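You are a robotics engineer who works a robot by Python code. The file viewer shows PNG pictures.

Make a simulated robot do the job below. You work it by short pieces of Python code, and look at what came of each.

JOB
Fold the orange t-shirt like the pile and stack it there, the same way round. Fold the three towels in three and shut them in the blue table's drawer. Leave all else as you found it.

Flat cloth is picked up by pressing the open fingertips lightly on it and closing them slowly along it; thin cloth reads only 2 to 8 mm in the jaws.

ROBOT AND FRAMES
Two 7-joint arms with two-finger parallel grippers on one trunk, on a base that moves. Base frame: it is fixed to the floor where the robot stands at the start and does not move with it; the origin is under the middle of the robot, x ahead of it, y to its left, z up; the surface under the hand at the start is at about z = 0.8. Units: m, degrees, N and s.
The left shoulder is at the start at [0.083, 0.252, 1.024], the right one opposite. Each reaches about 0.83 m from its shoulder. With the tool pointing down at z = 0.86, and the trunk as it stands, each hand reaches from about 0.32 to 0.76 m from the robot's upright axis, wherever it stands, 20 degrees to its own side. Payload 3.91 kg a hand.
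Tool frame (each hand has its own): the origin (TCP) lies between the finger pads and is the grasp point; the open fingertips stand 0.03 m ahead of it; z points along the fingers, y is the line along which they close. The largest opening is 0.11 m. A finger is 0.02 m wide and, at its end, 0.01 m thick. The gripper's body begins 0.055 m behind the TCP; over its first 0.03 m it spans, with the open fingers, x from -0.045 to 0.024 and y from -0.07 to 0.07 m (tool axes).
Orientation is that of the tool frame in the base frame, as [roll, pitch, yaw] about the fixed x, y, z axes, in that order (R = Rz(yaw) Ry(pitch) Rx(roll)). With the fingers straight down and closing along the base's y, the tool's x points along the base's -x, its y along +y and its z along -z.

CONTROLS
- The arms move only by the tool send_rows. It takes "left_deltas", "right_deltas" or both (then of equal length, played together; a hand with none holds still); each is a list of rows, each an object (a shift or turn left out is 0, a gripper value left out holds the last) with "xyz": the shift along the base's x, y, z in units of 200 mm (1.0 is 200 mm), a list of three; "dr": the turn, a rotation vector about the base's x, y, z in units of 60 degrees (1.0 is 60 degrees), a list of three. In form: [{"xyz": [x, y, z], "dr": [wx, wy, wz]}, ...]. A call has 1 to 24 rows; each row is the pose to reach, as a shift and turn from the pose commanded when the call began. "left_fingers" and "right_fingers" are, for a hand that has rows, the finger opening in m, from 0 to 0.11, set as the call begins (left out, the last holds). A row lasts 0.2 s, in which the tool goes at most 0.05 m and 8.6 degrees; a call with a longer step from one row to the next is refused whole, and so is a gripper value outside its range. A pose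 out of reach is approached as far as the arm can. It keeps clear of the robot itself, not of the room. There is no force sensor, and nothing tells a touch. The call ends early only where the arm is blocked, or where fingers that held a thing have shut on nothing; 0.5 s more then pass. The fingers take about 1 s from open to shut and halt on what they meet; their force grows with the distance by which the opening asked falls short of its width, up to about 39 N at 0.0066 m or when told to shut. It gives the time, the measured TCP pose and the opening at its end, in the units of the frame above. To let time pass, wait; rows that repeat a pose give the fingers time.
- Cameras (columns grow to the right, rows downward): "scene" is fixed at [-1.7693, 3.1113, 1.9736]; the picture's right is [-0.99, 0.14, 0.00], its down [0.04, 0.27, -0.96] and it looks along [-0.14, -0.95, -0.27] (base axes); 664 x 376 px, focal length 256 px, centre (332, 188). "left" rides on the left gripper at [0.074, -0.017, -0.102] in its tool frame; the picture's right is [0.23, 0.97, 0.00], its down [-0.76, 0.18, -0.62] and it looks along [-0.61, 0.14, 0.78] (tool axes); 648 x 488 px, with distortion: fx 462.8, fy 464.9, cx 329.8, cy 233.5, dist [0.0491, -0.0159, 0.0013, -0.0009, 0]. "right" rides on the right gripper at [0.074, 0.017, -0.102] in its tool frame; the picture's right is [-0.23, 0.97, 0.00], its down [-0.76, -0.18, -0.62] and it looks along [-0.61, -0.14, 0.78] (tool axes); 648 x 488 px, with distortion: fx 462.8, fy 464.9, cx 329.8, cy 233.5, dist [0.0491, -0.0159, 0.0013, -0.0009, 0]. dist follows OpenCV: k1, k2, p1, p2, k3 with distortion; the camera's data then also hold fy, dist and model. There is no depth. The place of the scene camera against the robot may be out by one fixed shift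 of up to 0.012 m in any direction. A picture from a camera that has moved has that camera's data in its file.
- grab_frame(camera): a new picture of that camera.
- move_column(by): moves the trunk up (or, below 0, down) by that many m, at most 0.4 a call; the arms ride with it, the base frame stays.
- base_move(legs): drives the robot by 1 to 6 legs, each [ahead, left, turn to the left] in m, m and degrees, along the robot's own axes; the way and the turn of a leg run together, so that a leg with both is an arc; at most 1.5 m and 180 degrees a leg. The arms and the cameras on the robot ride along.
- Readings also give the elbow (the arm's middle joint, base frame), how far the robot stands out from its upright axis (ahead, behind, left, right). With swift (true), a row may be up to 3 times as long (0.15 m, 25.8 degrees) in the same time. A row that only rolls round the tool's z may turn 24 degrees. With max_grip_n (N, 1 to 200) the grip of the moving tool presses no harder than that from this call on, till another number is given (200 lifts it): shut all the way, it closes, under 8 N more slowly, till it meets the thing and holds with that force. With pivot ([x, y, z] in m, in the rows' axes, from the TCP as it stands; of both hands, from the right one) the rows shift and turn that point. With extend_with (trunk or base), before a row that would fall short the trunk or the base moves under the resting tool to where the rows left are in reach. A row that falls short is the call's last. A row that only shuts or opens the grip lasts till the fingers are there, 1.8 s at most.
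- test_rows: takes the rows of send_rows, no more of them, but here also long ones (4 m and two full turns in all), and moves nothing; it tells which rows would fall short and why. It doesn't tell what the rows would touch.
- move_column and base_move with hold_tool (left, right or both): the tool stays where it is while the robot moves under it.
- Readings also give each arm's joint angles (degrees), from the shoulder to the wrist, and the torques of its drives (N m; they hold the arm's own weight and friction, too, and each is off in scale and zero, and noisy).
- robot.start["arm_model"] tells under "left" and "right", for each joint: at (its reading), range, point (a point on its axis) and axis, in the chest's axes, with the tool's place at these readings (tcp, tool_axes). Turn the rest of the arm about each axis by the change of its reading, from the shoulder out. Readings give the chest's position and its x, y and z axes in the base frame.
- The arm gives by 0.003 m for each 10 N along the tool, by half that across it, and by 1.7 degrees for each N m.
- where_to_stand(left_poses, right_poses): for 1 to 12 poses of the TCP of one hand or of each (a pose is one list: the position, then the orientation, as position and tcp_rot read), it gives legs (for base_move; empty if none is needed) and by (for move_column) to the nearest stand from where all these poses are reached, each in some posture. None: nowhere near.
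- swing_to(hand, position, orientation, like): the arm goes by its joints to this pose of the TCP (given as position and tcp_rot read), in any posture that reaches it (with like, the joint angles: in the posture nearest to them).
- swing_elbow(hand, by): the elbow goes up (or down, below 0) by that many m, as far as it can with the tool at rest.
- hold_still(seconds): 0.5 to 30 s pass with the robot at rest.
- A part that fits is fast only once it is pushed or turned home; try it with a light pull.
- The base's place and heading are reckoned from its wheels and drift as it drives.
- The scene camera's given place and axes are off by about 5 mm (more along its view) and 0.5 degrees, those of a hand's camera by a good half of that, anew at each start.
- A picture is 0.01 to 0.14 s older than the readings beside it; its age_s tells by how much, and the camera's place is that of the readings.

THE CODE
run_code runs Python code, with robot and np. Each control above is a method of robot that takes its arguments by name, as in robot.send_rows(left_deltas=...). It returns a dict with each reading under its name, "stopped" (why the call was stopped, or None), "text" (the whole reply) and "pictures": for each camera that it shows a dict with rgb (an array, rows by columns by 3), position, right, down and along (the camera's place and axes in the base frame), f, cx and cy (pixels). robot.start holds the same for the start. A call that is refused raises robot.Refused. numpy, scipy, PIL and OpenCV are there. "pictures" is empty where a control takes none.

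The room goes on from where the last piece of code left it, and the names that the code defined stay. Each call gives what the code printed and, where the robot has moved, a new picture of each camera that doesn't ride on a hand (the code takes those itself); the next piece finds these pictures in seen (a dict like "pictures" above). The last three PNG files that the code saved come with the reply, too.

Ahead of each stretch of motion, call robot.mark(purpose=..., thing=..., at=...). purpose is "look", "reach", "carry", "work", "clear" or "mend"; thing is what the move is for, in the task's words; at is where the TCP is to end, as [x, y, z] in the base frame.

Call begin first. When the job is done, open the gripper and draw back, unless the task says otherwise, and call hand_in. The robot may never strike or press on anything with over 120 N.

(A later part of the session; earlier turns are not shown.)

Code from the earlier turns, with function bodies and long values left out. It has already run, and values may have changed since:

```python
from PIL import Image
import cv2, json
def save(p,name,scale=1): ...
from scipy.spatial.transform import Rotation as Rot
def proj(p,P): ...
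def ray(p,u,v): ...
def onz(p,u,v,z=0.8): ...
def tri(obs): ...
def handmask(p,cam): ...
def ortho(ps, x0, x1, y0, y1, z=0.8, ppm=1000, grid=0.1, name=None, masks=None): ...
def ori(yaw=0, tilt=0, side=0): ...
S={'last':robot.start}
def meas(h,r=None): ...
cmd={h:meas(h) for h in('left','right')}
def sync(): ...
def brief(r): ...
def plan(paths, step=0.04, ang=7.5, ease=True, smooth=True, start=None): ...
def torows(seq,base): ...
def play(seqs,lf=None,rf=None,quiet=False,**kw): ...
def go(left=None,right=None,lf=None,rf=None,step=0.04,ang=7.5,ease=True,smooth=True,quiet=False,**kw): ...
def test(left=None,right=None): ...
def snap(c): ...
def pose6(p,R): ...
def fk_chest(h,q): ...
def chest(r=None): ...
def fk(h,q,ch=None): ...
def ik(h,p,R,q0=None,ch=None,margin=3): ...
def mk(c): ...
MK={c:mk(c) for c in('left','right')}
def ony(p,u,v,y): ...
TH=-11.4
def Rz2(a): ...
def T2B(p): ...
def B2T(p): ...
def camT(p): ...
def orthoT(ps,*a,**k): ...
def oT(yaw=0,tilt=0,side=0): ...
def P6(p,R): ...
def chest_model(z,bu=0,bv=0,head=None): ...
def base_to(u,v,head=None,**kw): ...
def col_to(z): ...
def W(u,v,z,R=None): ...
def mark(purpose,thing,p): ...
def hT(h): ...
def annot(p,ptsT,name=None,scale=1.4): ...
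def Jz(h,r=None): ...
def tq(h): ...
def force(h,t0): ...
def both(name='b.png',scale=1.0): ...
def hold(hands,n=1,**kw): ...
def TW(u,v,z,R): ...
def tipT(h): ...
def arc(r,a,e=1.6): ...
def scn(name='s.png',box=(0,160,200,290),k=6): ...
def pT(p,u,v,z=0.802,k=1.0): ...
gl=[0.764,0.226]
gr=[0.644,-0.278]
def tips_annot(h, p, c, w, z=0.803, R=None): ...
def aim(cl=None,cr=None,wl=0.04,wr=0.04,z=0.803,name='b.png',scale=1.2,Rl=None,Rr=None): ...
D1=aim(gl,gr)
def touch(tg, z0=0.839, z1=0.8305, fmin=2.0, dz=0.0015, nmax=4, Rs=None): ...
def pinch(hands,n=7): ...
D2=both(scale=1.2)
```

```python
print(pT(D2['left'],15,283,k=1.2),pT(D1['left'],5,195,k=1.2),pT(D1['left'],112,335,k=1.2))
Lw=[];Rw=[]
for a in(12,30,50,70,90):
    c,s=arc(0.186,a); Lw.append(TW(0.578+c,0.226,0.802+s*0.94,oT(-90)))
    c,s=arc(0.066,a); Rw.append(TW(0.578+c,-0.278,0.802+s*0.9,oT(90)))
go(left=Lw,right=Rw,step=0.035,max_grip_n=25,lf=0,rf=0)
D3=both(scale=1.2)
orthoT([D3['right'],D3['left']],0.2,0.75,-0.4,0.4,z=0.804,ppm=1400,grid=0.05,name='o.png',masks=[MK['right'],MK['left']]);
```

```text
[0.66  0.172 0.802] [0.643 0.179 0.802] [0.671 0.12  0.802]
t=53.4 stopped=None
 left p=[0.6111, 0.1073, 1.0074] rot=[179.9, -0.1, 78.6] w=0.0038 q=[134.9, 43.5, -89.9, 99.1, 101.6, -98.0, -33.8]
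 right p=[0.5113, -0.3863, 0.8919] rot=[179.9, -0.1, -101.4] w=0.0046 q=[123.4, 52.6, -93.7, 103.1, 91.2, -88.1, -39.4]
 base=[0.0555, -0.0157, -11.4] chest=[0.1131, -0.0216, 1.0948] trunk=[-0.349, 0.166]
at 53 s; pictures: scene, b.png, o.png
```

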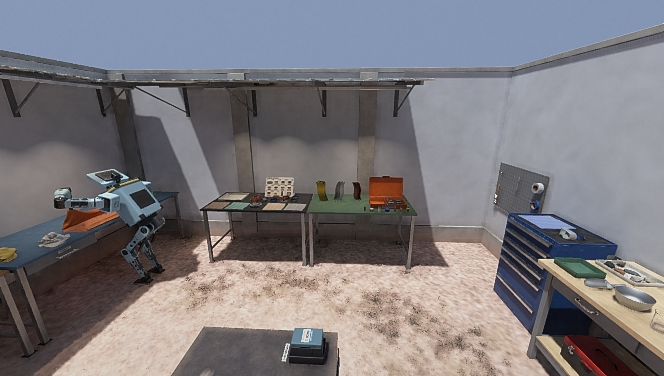

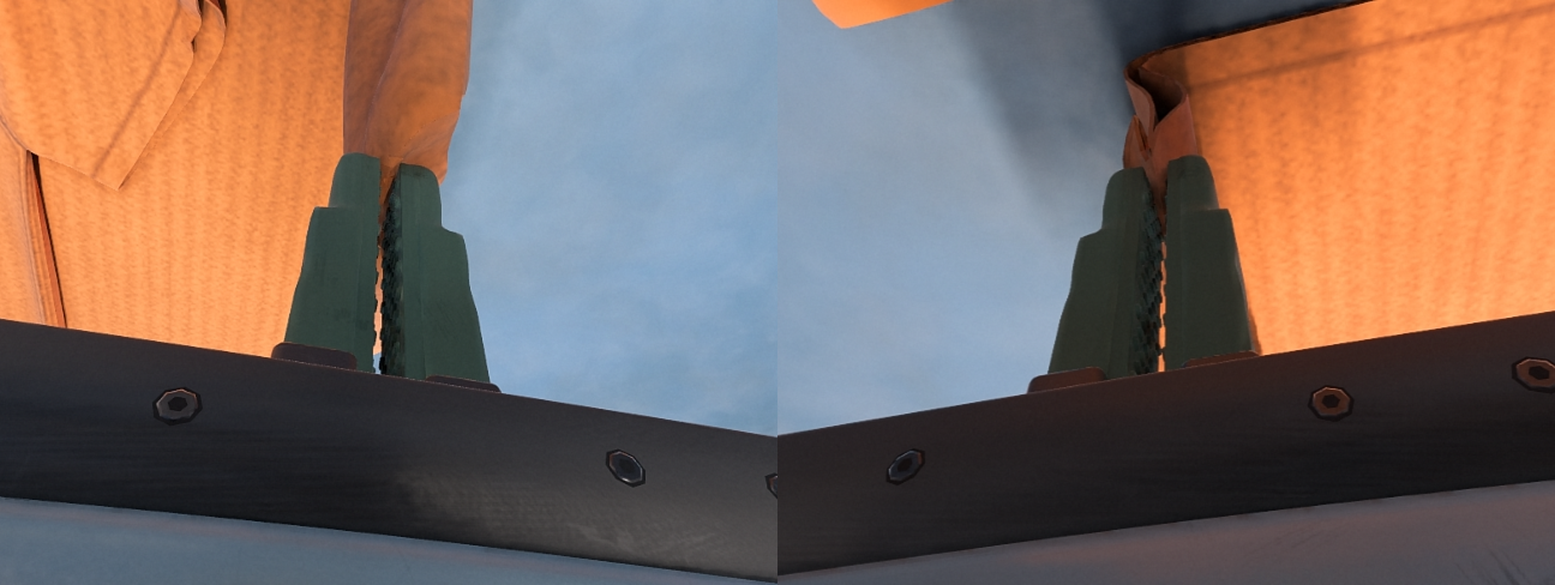

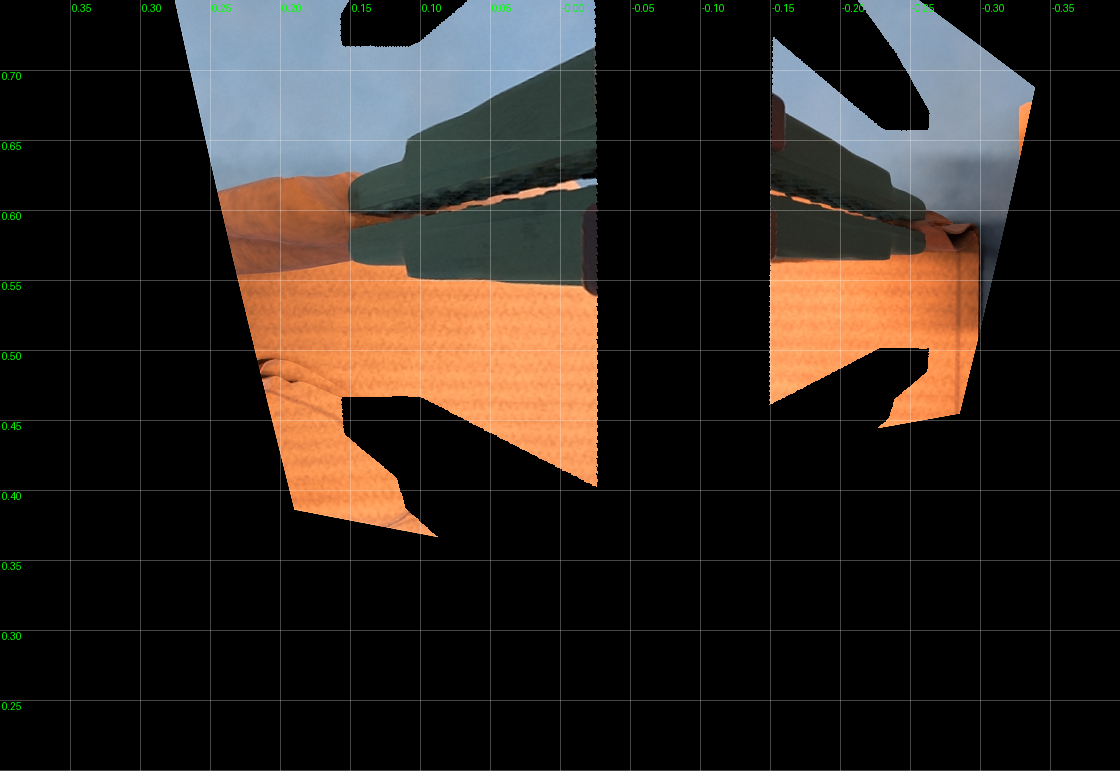

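```python
Lw=[TW(0.545,0.226,0.955,oT(-90)),TW(0.49,0.226,0.912,oT(-90)),TW(0.442,0.226,0.86,oT(-90)),TW(0.409,0.226,0.822,oT(-90))]
Rw=[TW(0.566,-0.278,0.855,oT(90,0,-6)),TW(0.553,-0.278,0.844,oT(90,0,-13)),TW(0.54,-0.278,0.832,oT(90,0,-20)),TW(0.528,-0.278,0.822,oT(90,0,-26))]
L2=[TW(0.403,0.226,0.823,oT(-90,0,-2)),TW(0.37,0.226,0.823,oT(-90,0,-10)),TW(0.33,0.226,0.836,oT(-90,0,-20))]
R2=[TW(0.523,-0.278,0.823,oT(90,0,-25)),TW(0.49,-0.278,0.821,oT(90,0,-18)),TW(0.44,-0.278,0.83,oT(90,0,-6))]
test(left=Lw+L2,right=Rw+R2)
go(left=Lw,right=Rw,step=0.03)
D4=both(scale=1.2)
```

```text
every row is in reach
t=56.6 stopped=None
 left p=[0.4452, 0.1404, 0.8523] rot=[179.9, 0.0, 78.6] w=0.0038 q=[119.5, 58.3, -98.9, 138.8, 82.1, -84.0, -9.4]
 right p=[0.449, -0.3738, 0.8493] rot=[-154.0, 0.3, -101.4] w=0.0046 q=[115.1, 67.8, -98.0, 133.9, 54.5, -72.7, -17.2]
 base=[0.0555, -0.0157, -11.4] chest=[0.1126, -0.0216, 1.0972] trunk=[-0.349, 0.166]
at 57 s; pictures: scene, b.png
```

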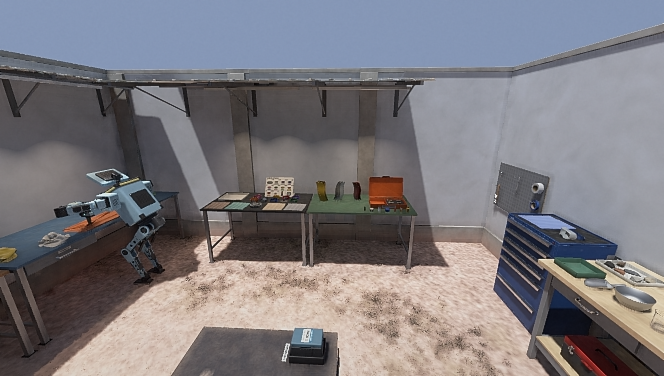

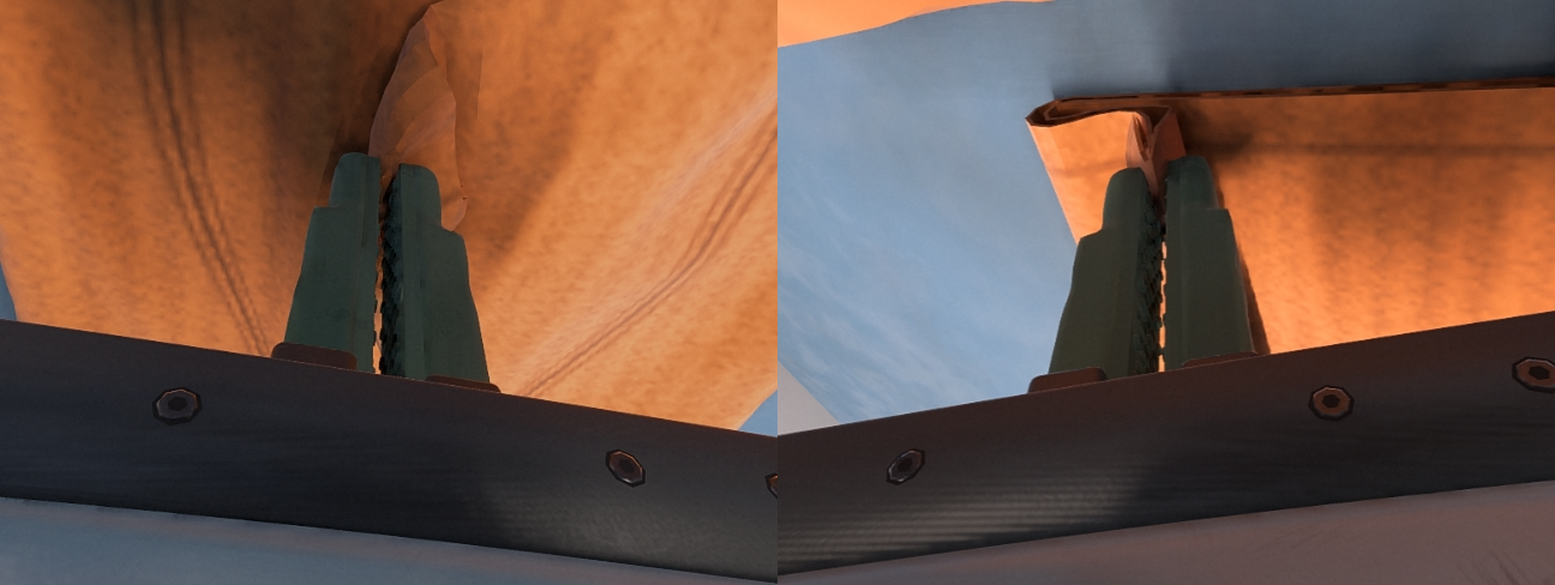

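```python
print(pT(D4['right'],1028-777.6,122,0.81,k=1.2),pT(D4['right'],1075-777.6,243,0.81,k=1.2),pT(D4['left'],760,408,0.806,k=1.2),pT(D4['left'],8,290,0.806,k=1.2))
mark('clear','the orange t-shirt',[0.45,0.33,1.05])
go(left=L2,right=R2,lf=0.03,rf=0.03,step=0.017,ang=4.5,quiet=True)
go(left=[W(0.38,0.25,0.93,oT(-90,0,-12)),W(0.50,0.37,1.08,oT(-90,-2))],right=[W(0.44,-0.28,0.92,oT(90)),W(0.46,-0.31,1.08,oT(90,0))],lf=0.044,rf=0.044)
D5=both(scale=1.2)
orthoT([D5['right'],D5['left']],0.2,0.75,-0.4,0.5,z=0.806,ppm=1400,grid=0.05,name='o.png',masks=[MK['right'],MK['left']]);
```

```text
[ 0.581 -0.294  0.81 ] [ 0.583 -0.246  0.81 ] [0.581 0.152 0.806] [0.291 0.15  0.806]
t=60.5 stopped=None
 left p=[0.5631, 0.2635, 1.0803] rot=[-179.8, -2.1, 78.7] w=0.0438 q=[142.4, 65.5, -83.7, 107.4, 105.8, -113.2, -44.9]
 right p=[0.3896, -0.3946, 1.0806] rot=[-179.9, 0.0, -101.5] w=0.0444 q=[142.9, 64.8, -80.9, 118.3, 113.2, -110.3, -31.1]
 base=[0.0555, -0.0157, -11.4] chest=[0.113, -0.0217, 1.095] trunk=[-0.349, 0.166]
at 60 s; pictures: scene, b.png, o.png
```

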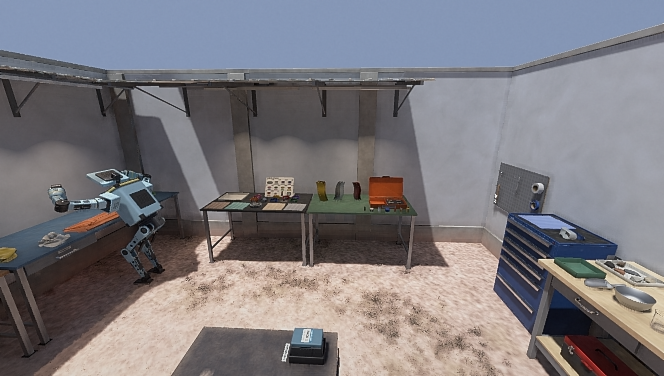

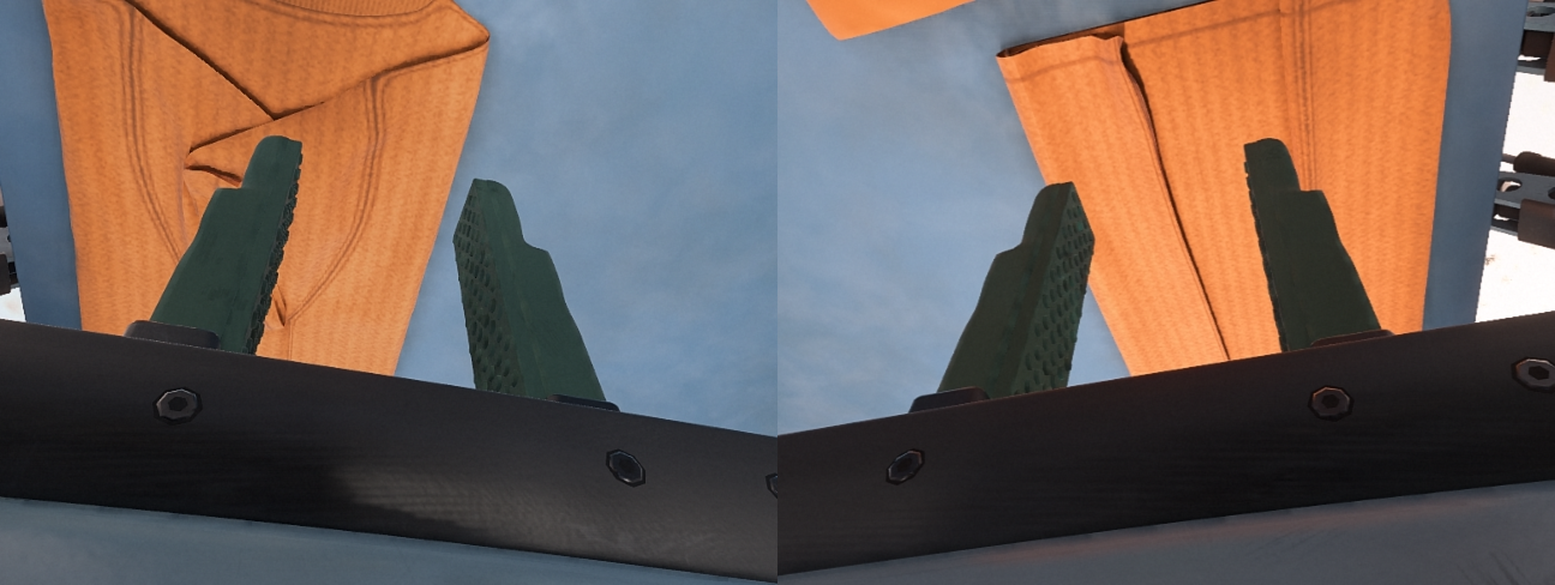

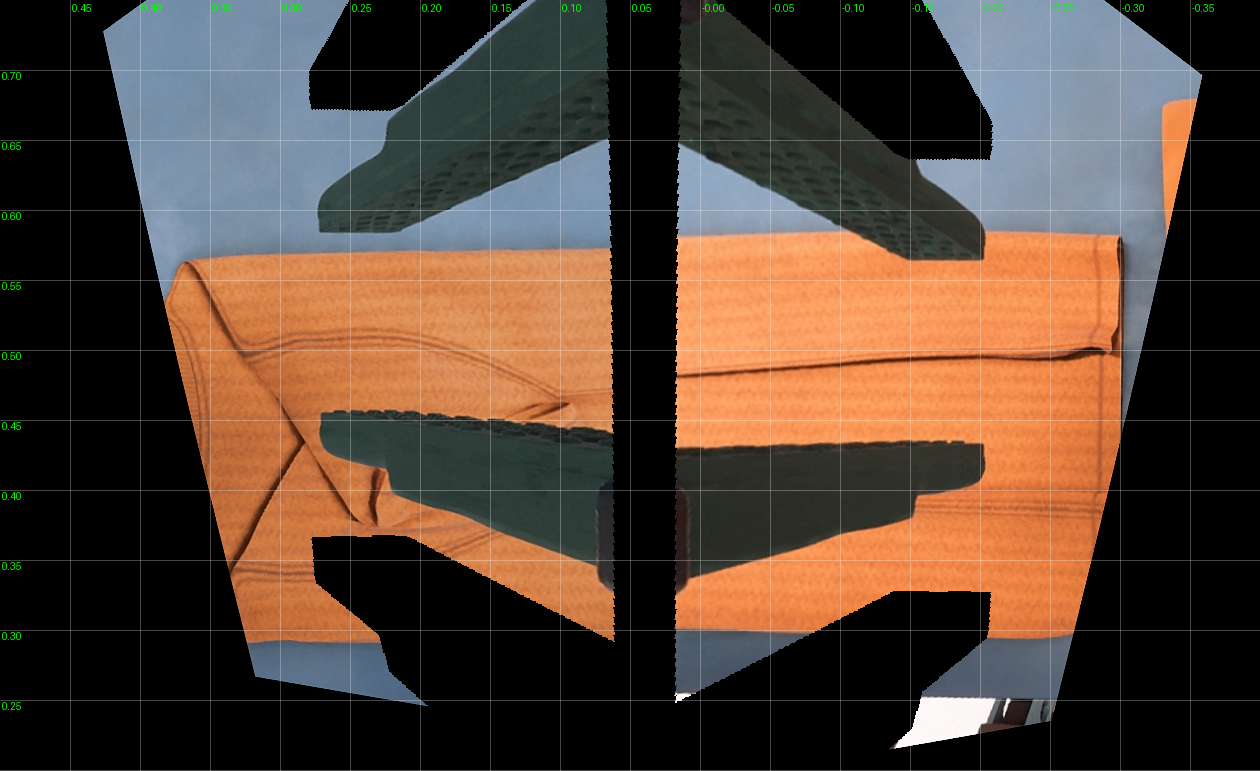

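```python
def relmap(b):
    x,y,hd=S['last']['robot x, y, heading']
    Rb=Rz2(TH+b[2]); ob=T2B([b[0],b[1],0]); Rc=Rz2(hd); oc=np.array([x,y,0])
    M=Rc@Rb.T
    dz=b[3] if len(b)>3 else 0
    return lambda w:(oc+M@(w[0]-ob),Rot.from_matrix(M@w[1].as_matrix()))
def testrel(b,left=None,right=None):
    f=relmap(b); return test(left=[f(w) for w in left] if left else None,right=[f(w) for w in right] if right else None)
CZ=[0.85,1.0356,1.095,1.2363,1.27]
def chest_model(z,bu=0,bv=0,head=0):
    x=np.interp(z,CZ,[0.10,0.0667,0.055,0.0088,0.0]); pit=np.interp(z,CZ,[45,34.4,30.8,14.2,8])
    R=Rz2(TH+head); return T2B([bu,bv,0])+R@np.array([x,0,z]),R@Rot.from_euler('y',pit,degrees=True).as_matrix()
def ikpath(h,ws,b,z,q0=None):
    ch=chest_model(z,*b); q=q0 if q0 is not None else S['last'][h+'_joint angles']; out=[]
    for p,R in ws:
        q,e1,e2=ik(h,p,R,q,ch); out.append((q,e1,e2))
    return out
def show(h,ws,b,z,q0=None):
    o=ikpath(h,ws,b,z,q0); print(h,b,z,[(float(e1)) for q,e1,e2 in o],'q7',[int(q[6]) for q,_,_ in o],'q6',[int(q[5]) for q,_,_ in o],'q2',[int(q[1]) for q,_,_ in o]); return o
def hf(u,yaw,sg):
    return [TW(u,0.338,0.8,oT(yaw)),TW(u,0.2,0.95,oT(yaw,5*sg)),TW(u,0.035,1.09,oT(yaw,15*sg)),TW(u,-0.12,0.97,oT(yaw,25*sg)),TW(u,-0.26,0.825,oT(yaw,35*sg))]
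Lh=hf(0.33,-90,-1); Rh=hf(0.53,90,1)
for z in(1.095,1.16):
  for b in[(0.0,0.2,0),(0,0.1,15),(-0.02,0.0,25),(-0.02,-0.1,30)]:
    show('left',Lh[:3],b,z); show('right',Rh[:3],b,z)
  for b in[(0.0,-0.15,0),(0,-0.25,0),(0,-0.3,15),(-0.02,-0.35,25)]:
    show('left',Lh[2:],b,z); show('right',Rh[2:],b,z)
```

```text
left (0.0, 0.2, 0) 1.095 [0.0, 0.0, 11.8] q7 [7, 19, 0] q6 [-89, -101, -101] q2 [40, 9, -20]
right (0.0, 0.2, 0) 1.095 [0.0, 0.0, 0.0] q7 [-23, -19, -33] q6 [-82, -90, -101] q2 [-16, 12, 37]
left (0, 0.1, 15) 1.095 [0.0, 0.0, 2.1] q7 [-17, 1, -11] q6 [-86, -98, -100] q2 [41, 12, -20]
right (0, 0.1, 15) 1.095 [0.0, 0.0, 0.0] q7 [-16, -6, -16] q6 [-82, -89, -99] q2 [-12, 19, 46]
left (-0.02, 0.0, 25) 1.095 [0.0, 0.0, 0.0] q7 [-41, -19, -15] q6 [-84, -97, -112] q2 [40, 17, -15]
right (-0.02, 0.0, 25) 1.095 [8.3, 0.0, 0.0] q7 [-25, -4, -6] q6 [-81, -94, -102] q2 [-20, 16, 44]
left (-0.02, -0.1, 30) 1.095 [0.0, 0.0, 0.0] q7 [-60, -36, -24] q6 [-83, -97, -110] q2 [41, 25, -4]
right (-0.02, -0.1, 30) 1.095 [37.5, 0.0, 0.0] q7 [-20, -8, -1] q6 [-71, -92, -99] q2 [-20, 5, 36]
left (0.0, -0.15, 0) 1.095 [0.0, 0.0, 19.7] q7 [-2, 12, 13] q6 [-110, -100, -112] q2 [37, 2, -20]
right (0.0, -0.15, 0) 1.095 [2.3, 0.0, 0.0] q7 [-31, -23, -45] q6 [-90, -68, -53] q2 [-20, 19, 44]
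left (0, -0.25, 0) 1.095 [3.5, 0.0, 0.0] q7 [-18, 8, 13] q6 [-112, -96, -93] q2 [55, 19, -16]
right (0, -0.25, 0) 1.095 [39.9, 0.0, 0.0] q7 [-22, -22, -34] q6 [-72, -65, -47] q2 [-20, 3, 30]
left (0, -0.3, 15) 1.095 [0.0, 0.0, 0.0] q7 [-33, -4, 6] q6 [-112, -100, -104] q2 [44, 13, -20]
right (0, -0.3, 15) 1.095 [18.7, 0.0, 0.0] q7 [-22, -8, -18] q6 [-84, -65, -44] q2 [-20, 17, 46]
left (-0.02, -0.35, 25) 1.095 [0.0, 0.0, 0.0] q7 [-49, -18, -5] q6 [-112, -104, -111] q2 [35, 10, -20]
right (-0.02, -0.35, 25) 1.095 [18.6, 0.0, 0.0] q7 [-26, -4, -11] q6 [-86, -67, -44] q2 [-20, 24, 53]
left (0.0, 0.2, 0) 1.16 [0.0, 0.0, 10.9] q7 [2, 16, 2] q6 [-83, -98, -99] q2 [39, 10, -20]
right (0.0, 0.2, 0) 1.16 [2.7, 0.0, 0.0] q7 [-31, -22, -34] q6 [-80, -93, -102] q2 [-20, 11, 36]
left (0, 0.1, 15) 1.16 [0.0, 0.0, 2.5] q7 [-21, -1, -6] q6 [-79, -95, -98] q2 [39, 13, -20]
right (0, 0.1, 15) 1.16 [0.9, 0.0, 0.0] q7 [-27, -9, -17] q6 [-79, -91, -98] q2 [-20, 17, 46]
left (-0.02, 0.0, 25) 1.16 [0.0, 0.0, 0.0] q7 [-45, -22, -14] q6 [-76, -92, -108] q2 [36, 17, -14]
right (-0.02, 0.0, 25) 1.16 [21.0, 0.0, 0.0] q7 [-27, -8, -9] q6 [-72, -88, -95] q2 [-20, 14, 45]
left (-0.02, -0.1, 30) 1.16 [0.0, 0.0, 0.0] q7 [-64, -39, -23] q6 [-75, -91, -105] q2 [37, 25, -3]
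right (-0.02, -0.1, 30) 1.16 [52.4, 0.0, 0.0] q7 [-22, -12, -3] q6 [-62, -87, -93] q2 [-20, 2, 37]
left (0.0, -0.15, 0) 1.16 [0.0, 0.0, 18.8] q7 [-1, 13, 7] q6 [-104, -98, -112] q2 [38, 1, -20]
right (0.0, -0.15, 0) 1.16 [0.6, 0.0, 0.0] q7 [-32, -26, -52] q6 [-86, -66, -52] q2 [-20, 18, 40]
left (0, -0.25, 0) 1.16 [0.0, 0.0, 0.0] q7 [-14, 12, 12] q6 [-111, -102, -101] q2 [57, 20, -13]
right (0, -0.25, 0) 1.16 [39.1, 0.0, 0.0] q7 [-23, -25, -42] q6 [-69, -63, -46] q2 [-20, 2, 27]
left (0, -0.3, 15) 1.16 [0.0, 0.0, 0.0] q7 [-31, -3, 2] q6 [-109, -104, -103] q2 [45, 13, -19]
right (0, -0.3, 15) 1.16 [17.7, 0.0, 0.0] q7 [-23, -11, -24] q6 [-79, -62, -41] q2 [-20, 16, 42]
left (-0.02, -0.35, 25) 1.16 [0.0, 0.0, 0.0] q7 [-48, -19, -10] q6 [-107, -104, -108] q2 [35, 10, -20]
right (-0.02, -0.35, 25) 1.16 [18.1, 0.0, 0.0] q7 [-27, -7, -17] q6 [-81, -63, -39] q2 [-20, 22, 49]
at 60 s; pictures: none, as the robot has not moved
```

```python
def hf(u,yaw,sg):
    return [TW(u,0.338,0.86,oT(yaw)),TW(u,0.338,0.8,oT(yaw)),TW(u,0.2,0.96,oT(yaw,8*sg)),TW(u,0.035,1.09,oT(yaw,18*sg)),TW(u,-0.12,0.97,oT(yaw,27*sg)),TW(u,-0.265,0.825,oT(yaw,35*sg)),TW(u,-0.31,0.85,oT(yaw,20*sg)),TW(u,-0.27,0.81,oT(yaw))]
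Lh=hf(0.33,-90,-1); Rh=hf(0.53,90,1)
for b in[(0.0,0.08,15),(0.0,0.05,20),(0,0.12,10),(-0.02,0.06,15)]:
    print(b); testrel(b,Lh[:4],Rh[:4])
for b in[(0.0,-0.2,0),(0,-0.22,10),(0,-0.25,15),(-0.02,-0.28,20),(0.02,-0.24,10)]:
    print(b); testrel(b,Lh[3:],Rh[3:])
```

```text
(0.0, 0.08, 15)
left hand would fall short: row 4 (row 4: the arm would meet the robot's body; short by 0.095 m and 4.0 degrees; no clear posture reaches the last pose from here; it does with the base -0.071 m ahead and -0.071 to the left and the trunk moved by 0.15; with extend_with the robot looks for a place from which the rows are in reach)
(0.0, 0.05, 20)
left hand would fall short: row 4 (row 4: the arm would meet the robot's body; short by 0.095 m and 4.0 degrees; no clear posture reaches the last pose from here; it does with the base -0.071 m ahead and -0.071 to the left and the trunk moved by 0.15; with extend_with the robot looks for a place from which the rows are in reach)
(0, 0.12, 10)
left hand would fall short: row 4 (row 4: the arm would meet the robot's body; short by 0.085 m and 4.0 degrees; no clear posture reaches the last pose from here; it does with the base -0.071 m ahead and -0.071 to the left and the trunk moved by 0.15; with extend_with the robot looks for a place from which the rows are in reach)
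(-0.02, 0.06, 15)
left hand would fall short: row 4 (row 4: the arm would meet the robot's body; short by 0.073 m and 3.0 degrees; no clear posture reaches the last pose from here; it does with the base -0.071 m ahead and -0.071 to the left and the trunk moved by 0.15; it does with the tool turned by [-10.0, 28.0, 7.0] degrees about the base axes; with extend_with the robot looks for a place from which the rows are in reach)
right hand would fall short: row 1, 2 (row 1: the arm would meet the robot's body; short by 0.031 m and 1.0 degrees; another posture of the arm reaches the last pose; with extend_with the robot looks for a place from which the rows are in reach)
(0.0, -0.2, 0)
left hand would fall short: row 1, 2, 3, 4, 5 (row 1: the arm would meet the robot's body; short by 0.006 m and 1.0 degrees; another posture of the arm reaches the last pose; with extend_with the robot looks for a place from which the rows are in reach)
right hand would fall short: row 1, 2 (row 1: the arm would meet the robot's body; short by 0.076 m and 3.0 degrees; another posture of the arm reaches the last pose; with extend_with the robot looks for a place from which the rows are in reach)
(0, -0.22, 10)
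left hand would fall short: row 1, 2, 3, 4, 5 (row 1: the arm would meet the robot's body; short by 0.03 m and 3.0 degrees; another posture of the arm reaches the last pose; with extend_with the robot looks for a place from which the rows are in reach)
right hand would fall short: row 1 (row 1: the arm would meet the robot's body; short by 0.018 m and 1.0 degrees; another posture of the arm reaches the last pose; with extend_with the robot looks for a place from which the rows are in reach)
(0, -0.25, 15)
left hand would fall short: row 1, 2, 3, 4, 5 (row 1: the arm would meet the robot's body; short by 0.024 m and 2.0 degrees; another posture of the arm reaches the last pose; with extend_with the robot looks for a place from which the rows are in reach)
right hand would fall short: row 1 (row 1: the arm would meet the robot's body; short by 0.01 m and 1.0 degrees; another posture of the arm reaches the last pose; with extend_with the robot looks for a place from which the rows are in reach)
(-0.02, -0.28, 20)
left hand would fall short: row 3, 4, 5 (row 3: the arm would meet the robot's body; short by 0.135 m and 5.0 degrees; another posture of the arm reaches the last pose; with extend_with the robot looks for a place from which the rows are in reach)
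right hand would fall short: row 1 (row 1: the arm would meet the robot's body; short by 0.013 m and 1.0 degrees; another posture of the arm reaches the last pose; with extend_with the robot looks for a place from which the rows are in reach)
(0.02, -0.24, 10)
left hand would fall short: row 1, 2, 3, 4, 5 (row 1: the arm would meet the robot's body; short by 0.018 m and 2.0 degrees; another posture of the arm reaches the last pose; with extend_with the robot looks for a place from which the rows are in reach)
right hand would fall short: row 1 (row 1: the arm would meet the robot's body; short by 0.03 m and 1.0 degrees; another posture of the arm reaches the last pose; with extend_with the robot looks for a place from which the rows are in reach)
at 60 s; pictures: scene
```

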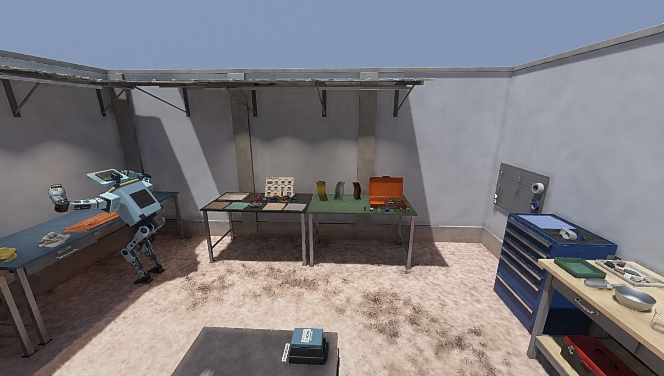

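```python
def hf(u):
    return [TW(u,0.338,0.86,oT(0)),TW(u,0.338,0.8,oT(0)),TW(u,0.26,0.96,oT(0)),TW(u,0.165,0.825,oT(0)),TW(u,0.10,0.835,oT(0,0,-15))]
Lh=hf(0.318); Rh=hf(0.54)
for b in[(-0.04,0.17,0),(-0.04,0.13,0),(-0.06,0.15,0),(-0.04,0.08,12),(-0.06,0.05,15),(-0.05,0.0,22)]:
    print(b); testrel(b,Lh,Rh)
```

```text
(-0.04, 0.17, 0)
right hand would fall short: row 1, 2, 3 (row 1: the arm would meet the robot's body; short by 0.057 m and 9.0 degrees; another posture of the arm reaches the last pose; with extend_with the robot looks for a place from which the rows are in reach)
(-0.04, 0.13, 0)
right hand would fall short: row 1, 2, 3, 4 (row 1: the arm would meet the robot's body; short by 0.096 m and 15.0 degrees; another posture of the arm reaches the last pose; with extend_with the robot looks for a place from which the rows are in reach)
(-0.06, 0.15, 0)
right hand would fall short: row 1, 2, 3, 4 (row 1: the arm would meet the robot's body; short by 0.087 m and 14.0 degrees; another posture of the arm reaches the last pose; with extend_with the robot looks for a place from which the rows are in reach)
(-0.04, 0.08, 12)
right hand would fall short: row 1, 2, 3 (row 1: the arm would meet the robot's body; short by 0.051 m and 9.0 degrees; another posture of the arm reaches the last pose; with extend_with the robot looks for a place from which the rows are in reach)
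(-0.06, 0.05, 15)
right hand would fall short: row 1, 2, 3 (row 1: the arm would meet the robot's body; short by 0.068 m and 13.0 degrees; another posture of the arm reaches the last pose; with extend_with the robot looks for a place from which the rows are in reach)
(-0.05, 0.0, 22)
right hand would fall short: row 1, 2, 3 (row 1: the arm is stretched; short by 0.062 m and 13.0 degrees; another posture of the arm reaches the last pose; with extend_with the robot looks for a place from which the rows are in reach)
at 60 s; pictures: scene
```

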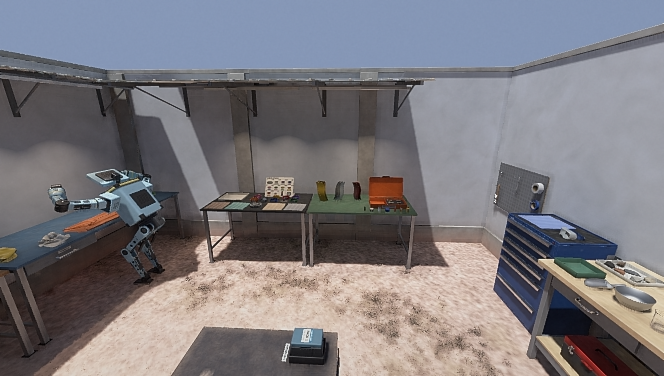

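```python
def short(r):
    import re
    return '; '.join(re.sub(r'; (another|no clear|with extend|the last pose|it does).*','',l) for l in r['text'].split('\n'))
import io,contextlib
def tq_rel(b,L,R):
    with contextlib.redirect_stdout(io.StringIO()): r=testrel(b,L,R)
    print(b,short(r))
for b in[(0.0,0.2,0),(-0.02,0.21,0),(-0.02,0.24,0),(0,0.13,10),(-0.02,0.14,10),(0,0.08,18),(-0.02,0.09,18),(-0.02,0.04,26),(-0.04,0.06,26),(0.0,0.02,26)]:
    tq_rel(b,Lh,Rh)
```

```text
(0.0, 0.2, 0) every row is in reach
(-0.02, 0.21, 0) every row is in reach
(-0.02, 0.24, 0) every row is in reach
(0, 0.13, 10) every row is in reach
(-0.02, 0.14, 10) every row is in reach
(0, 0.08, 18) every row is in reach
(-0.02, 0.09, 18) every row is in reach
(-0.02, 0.04, 26) every row is in reach
(-0.04, 0.06, 26) every row is in reach
(0.0, 0.02, 26) every row is in reach
at 60 s; pictures: scene
```

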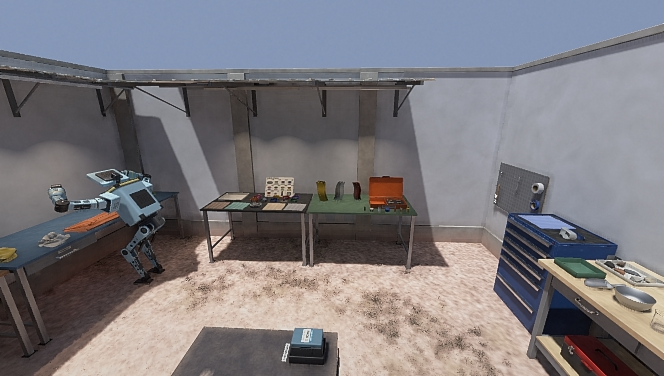

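```python
mark('reach','shoulders of the orange t-shirt',[0.43,0.338,0.832])
base_to(-0.02,0.22)
E0=both('a.png',scale=1.2)
gl=[0.322,0.338]; gr=[0.538,0.338]
go(left=[W(0.37,0.47,1.0,oT(-45)),W(*gl,0.875,oT(0))],right=[W(0.50,0.12,1.0,oT(45)),W(*gr,0.875,oT(0))],lf=0.044,rf=0.044,step=0.045,ang=8.3)
E1=aim(gl,gr,0.044,0.044,z=0.805)
```

```text
base T [-0.023  0.224  0.   ] -11.3 None
t=66.5 stopped=None
 left p=[0.3822, 0.2667, 0.8749] rot=[-180.0, 0.0, 168.5] w=0.0438 q=[126.6, 34.8, -100.1, 134.2, 88.7, -81.8, 98.9]
 right p=[0.5937, 0.225, 0.8746] rot=[-179.9, 0.0, 168.5] w=0.0444 q=[122.2, -14.0, -97.7, 48.3, 96.3, -85.0, 62.1]
 base=[0.0219, 0.2242, -11.3] chest=[0.0779, 0.2126, 1.0952] trunk=[-0.349, 0.165]
at 66 s; pictures: scene, a.png, b.png
```

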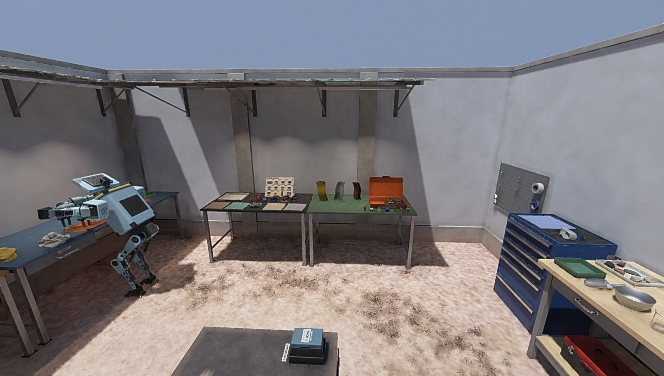

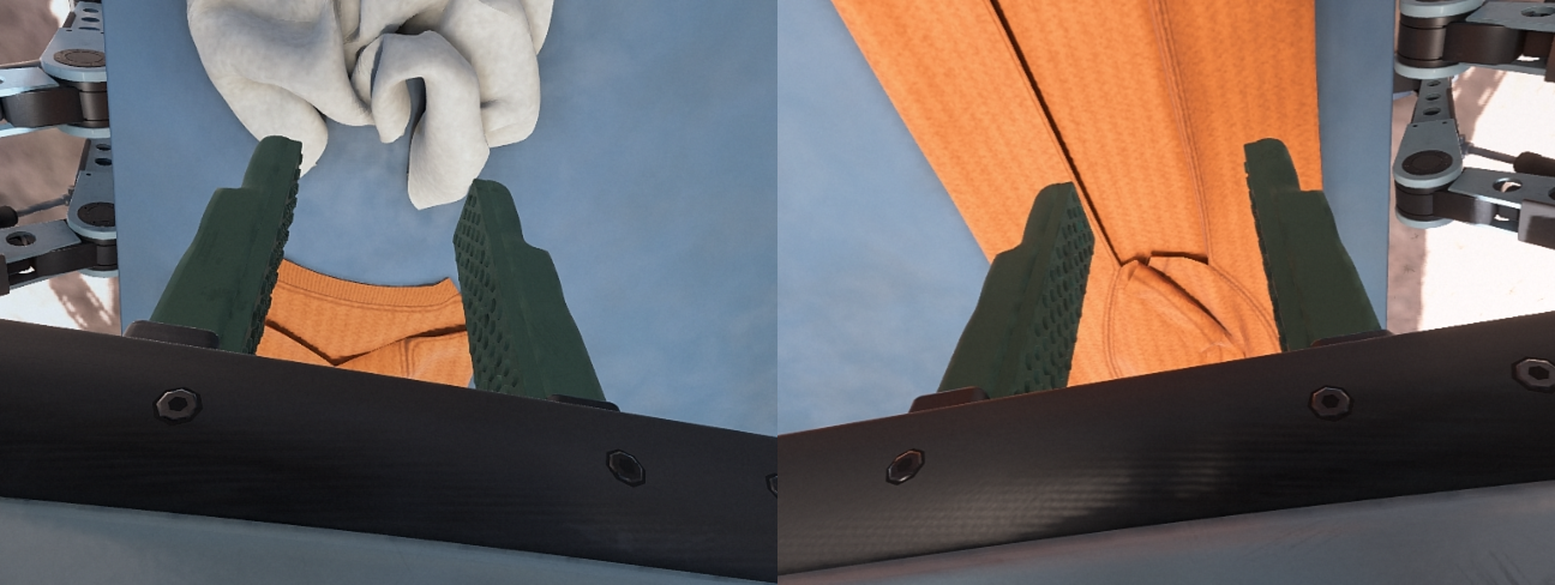

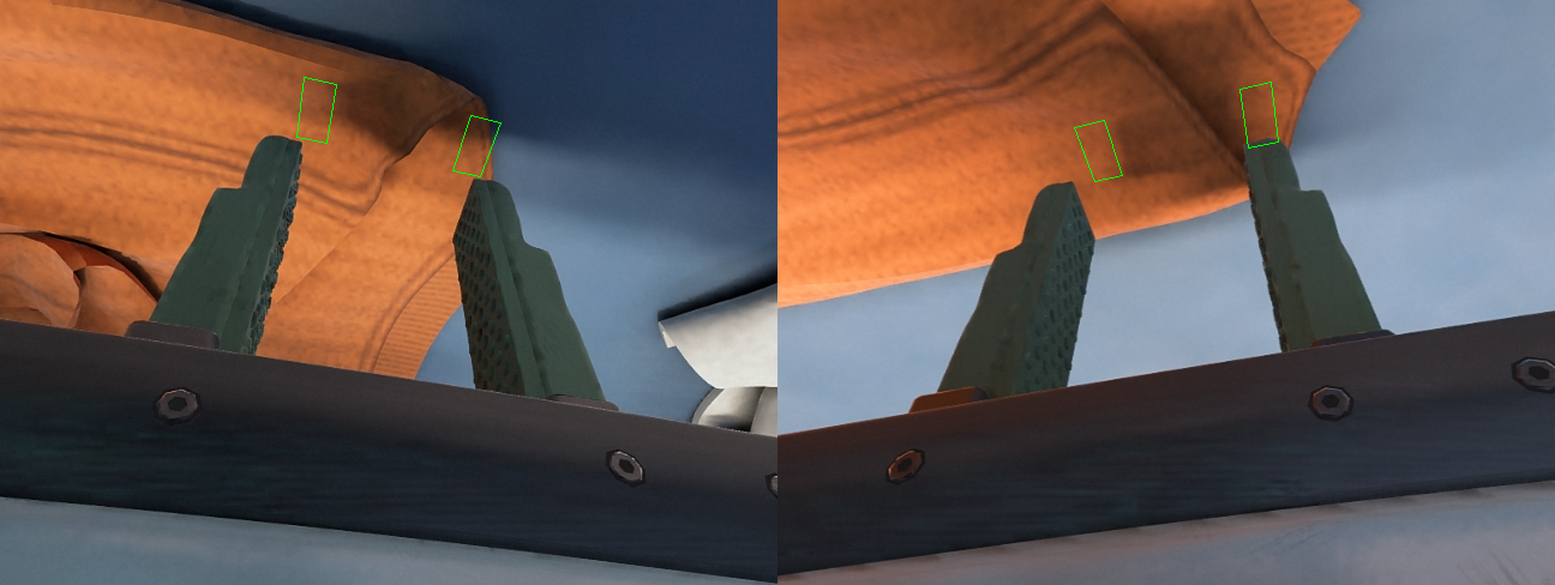

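```python
gl=[0.323,0.337]; gr=[0.538,0.339]
zz=touch({'left':gl,'right':gr},z0=0.842,z1=0.8305,Rs={'left':oT(0,0,-2),'right':oT(0,0,-2)},nmax=2)
def pinch_move(d,n=9,N=7):
    # d: {hand: shift in table axes while the fingers close}
    seq={h:[(cmd[h][0]+T2B([*v,0][:3])*(i+1)/n,cmd[h][1]) for i in range(n)] for h,v in d.items()}
    play(seq,lf=0 if 'left' in d else None,rf=0 if 'right' in d else None,max_grip_n=N)
mark('work','fold the orange t-shirt in half',[0.43,-0.25,0.85])
pinch_move({'left':[0,-0.016,0],'right':[0,-0.016,0]})
E2=both(scale=1.2)
```

```text
left 0.8305 lag 0.0014 (array([1.1, 0.5, 2.9]), 3.2)
right 0.8305 lag 0.0015 (array([-4.4, -3.7,  5.9]), 3.7)
t=71.1 stopped=None
 left p=[0.3802, 0.2506, 0.832] rot=[-177.7, 0.2, 168.6] w=0.0113 q=[121.4, 32.5, -103.7, 132.1, 80.7, -77.5, 100.3]
 right p=[0.5913, 0.21, 0.8326] rot=[-178.0, 0.1, 168.4] w=0.0093 q=[115.5, -12.4, -94.0, 49.3, 86.9, -86.2, 62.5]
 base=[0.0219, 0.2243, -11.3] chest=[0.0775, 0.2127, 1.095] trunk=[-0.349, 0.165]
at 71 s; pictures: scene, b.png
```

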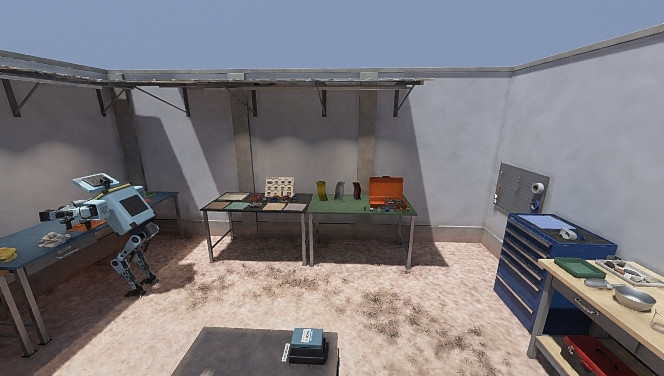

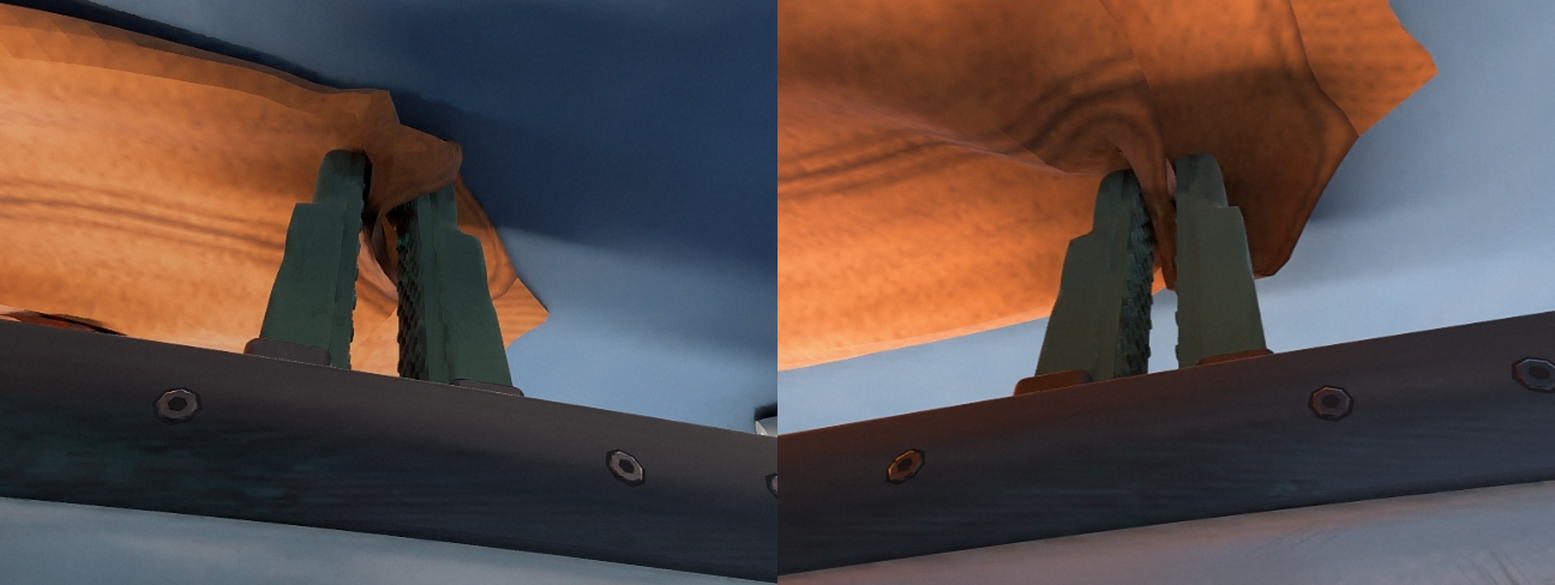

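```python
hold(['left','right'],1,lf=0,rf=0,max_grip_n=30,quiet=True)
ul,ur=0.323,0.538
go(left=[TW(ul,0.318,0.83,oT(0)),TW(ul,0.295,0.90,oT(0)),TW(ul,0.245,0.96,oT(0))],right=[TW(ur,0.32,0.83,oT(0)),TW(ur,0.297,0.90,oT(0)),TW(ur,0.247,0.96,oT(0))],step=0.03)
E3=both(scale=1.2); scn();
```

```text
t=74.2 stopped=None
 left p=[0.3651, 0.1757, 0.9907] rot=[-179.9, 0.1, 168.9] w=0.0049 q=[135.9, 18.0, -87.1, 120.8, 106.4, -89.0, 103.2]
 right p=[0.5761, 0.1353, 0.9901] rot=[-179.8, 0.1, 168.5] w=0.0026 q=[126.3, 2.9, -82.1, 67.3, 92.1, -99.9, 65.2]
 base=[0.0219, 0.2243, -11.3] chest=[0.0771, 0.2128, 1.0995] trunk=[-0.349, 0.165]
at 75 s; pictures: scene, b.png, s.png
```

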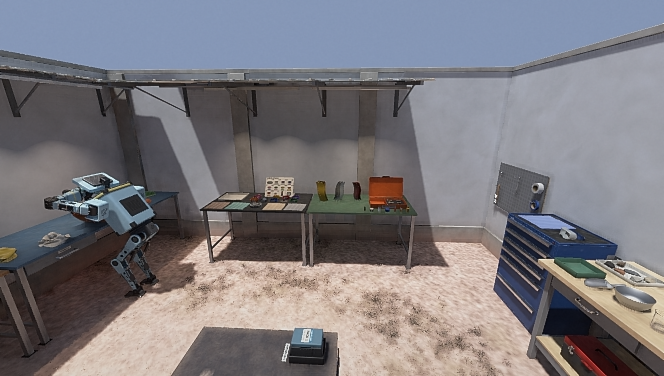

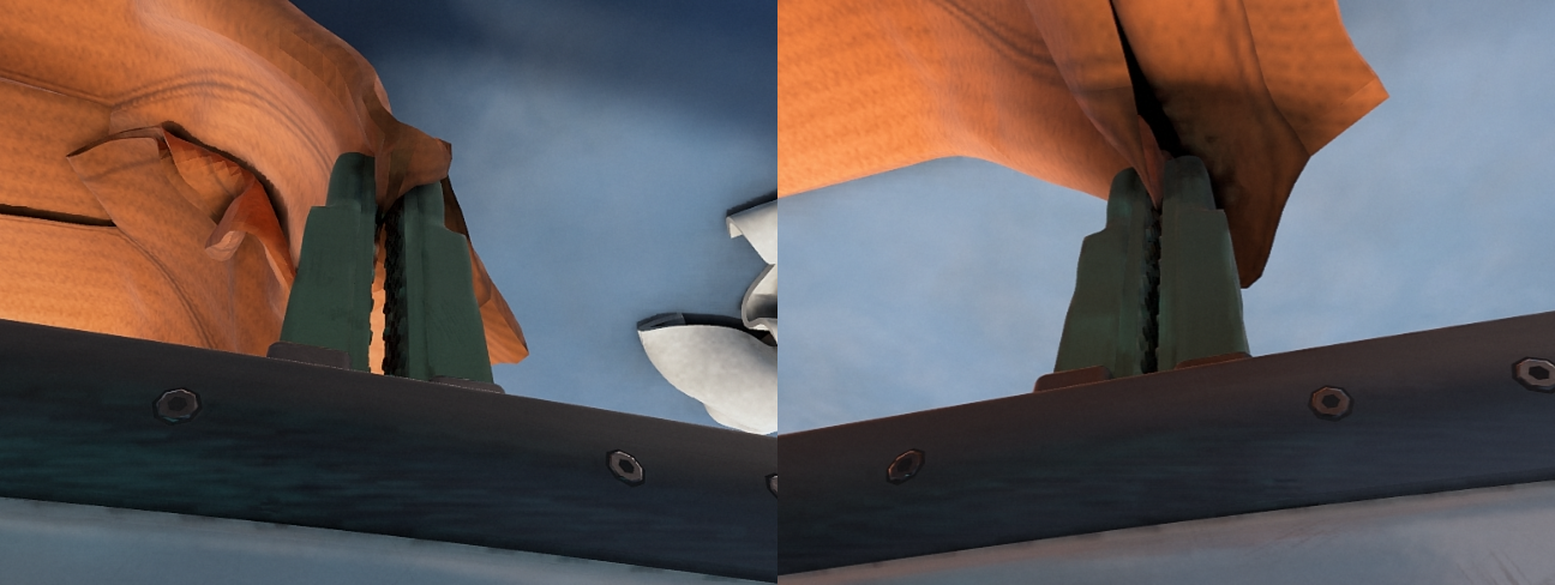

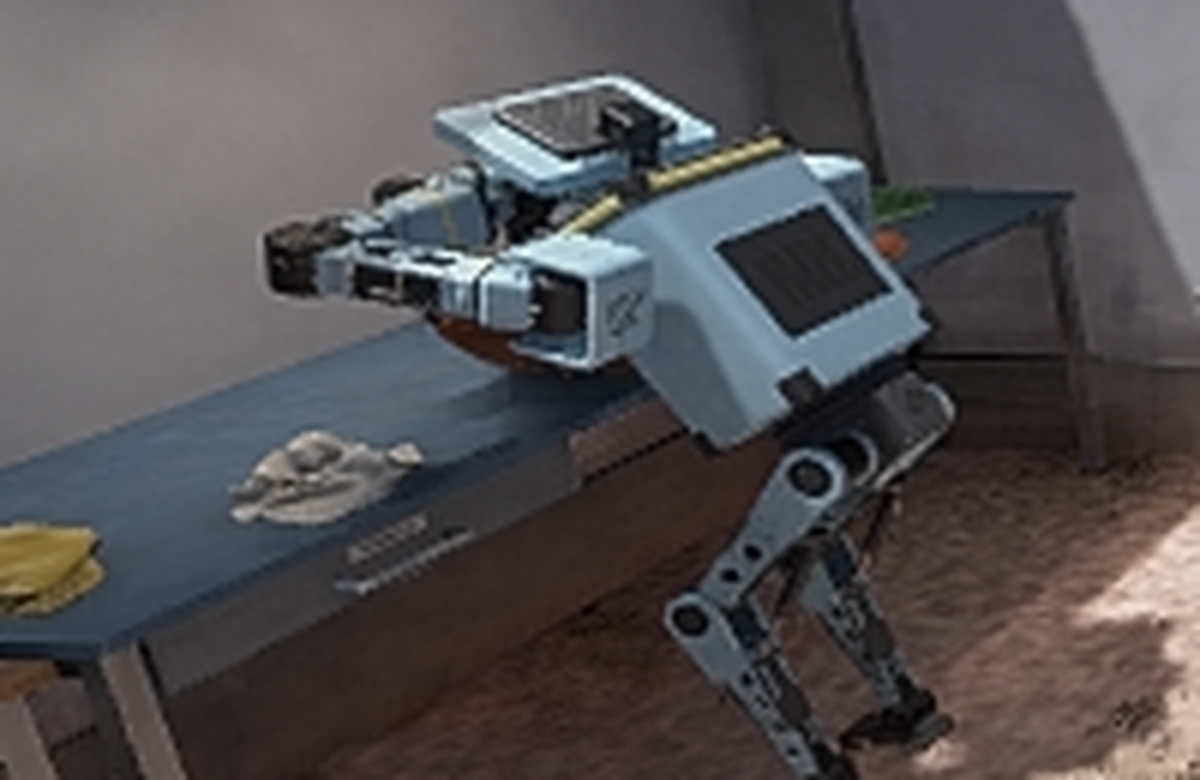

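```python
bT=B2T([*S['last']['robot x, y, heading'][:2],0])
base_to(bT[0],bT[1]-0.395)
print(tipT('left'),tipT('right'),S['last']['left_grip_width'],S['last']['right_grip_width'])
E4=both(scale=1.2); scn();
orthoT([E4['right'],E4['left']],0.2,0.75,-0.5,0.15,z=0.806,ppm=1400,grid=0.05,name='o.png');
```

```text
base T [-0.026 -0.178  0.   ] -11.8 None
[ 0.3218 -0.1579  0.9603] [ 0.5364 -0.157   0.96  ] 0.0049 0.0026
at 79 s; pictures: scene, b.png, s.png, o.png
```

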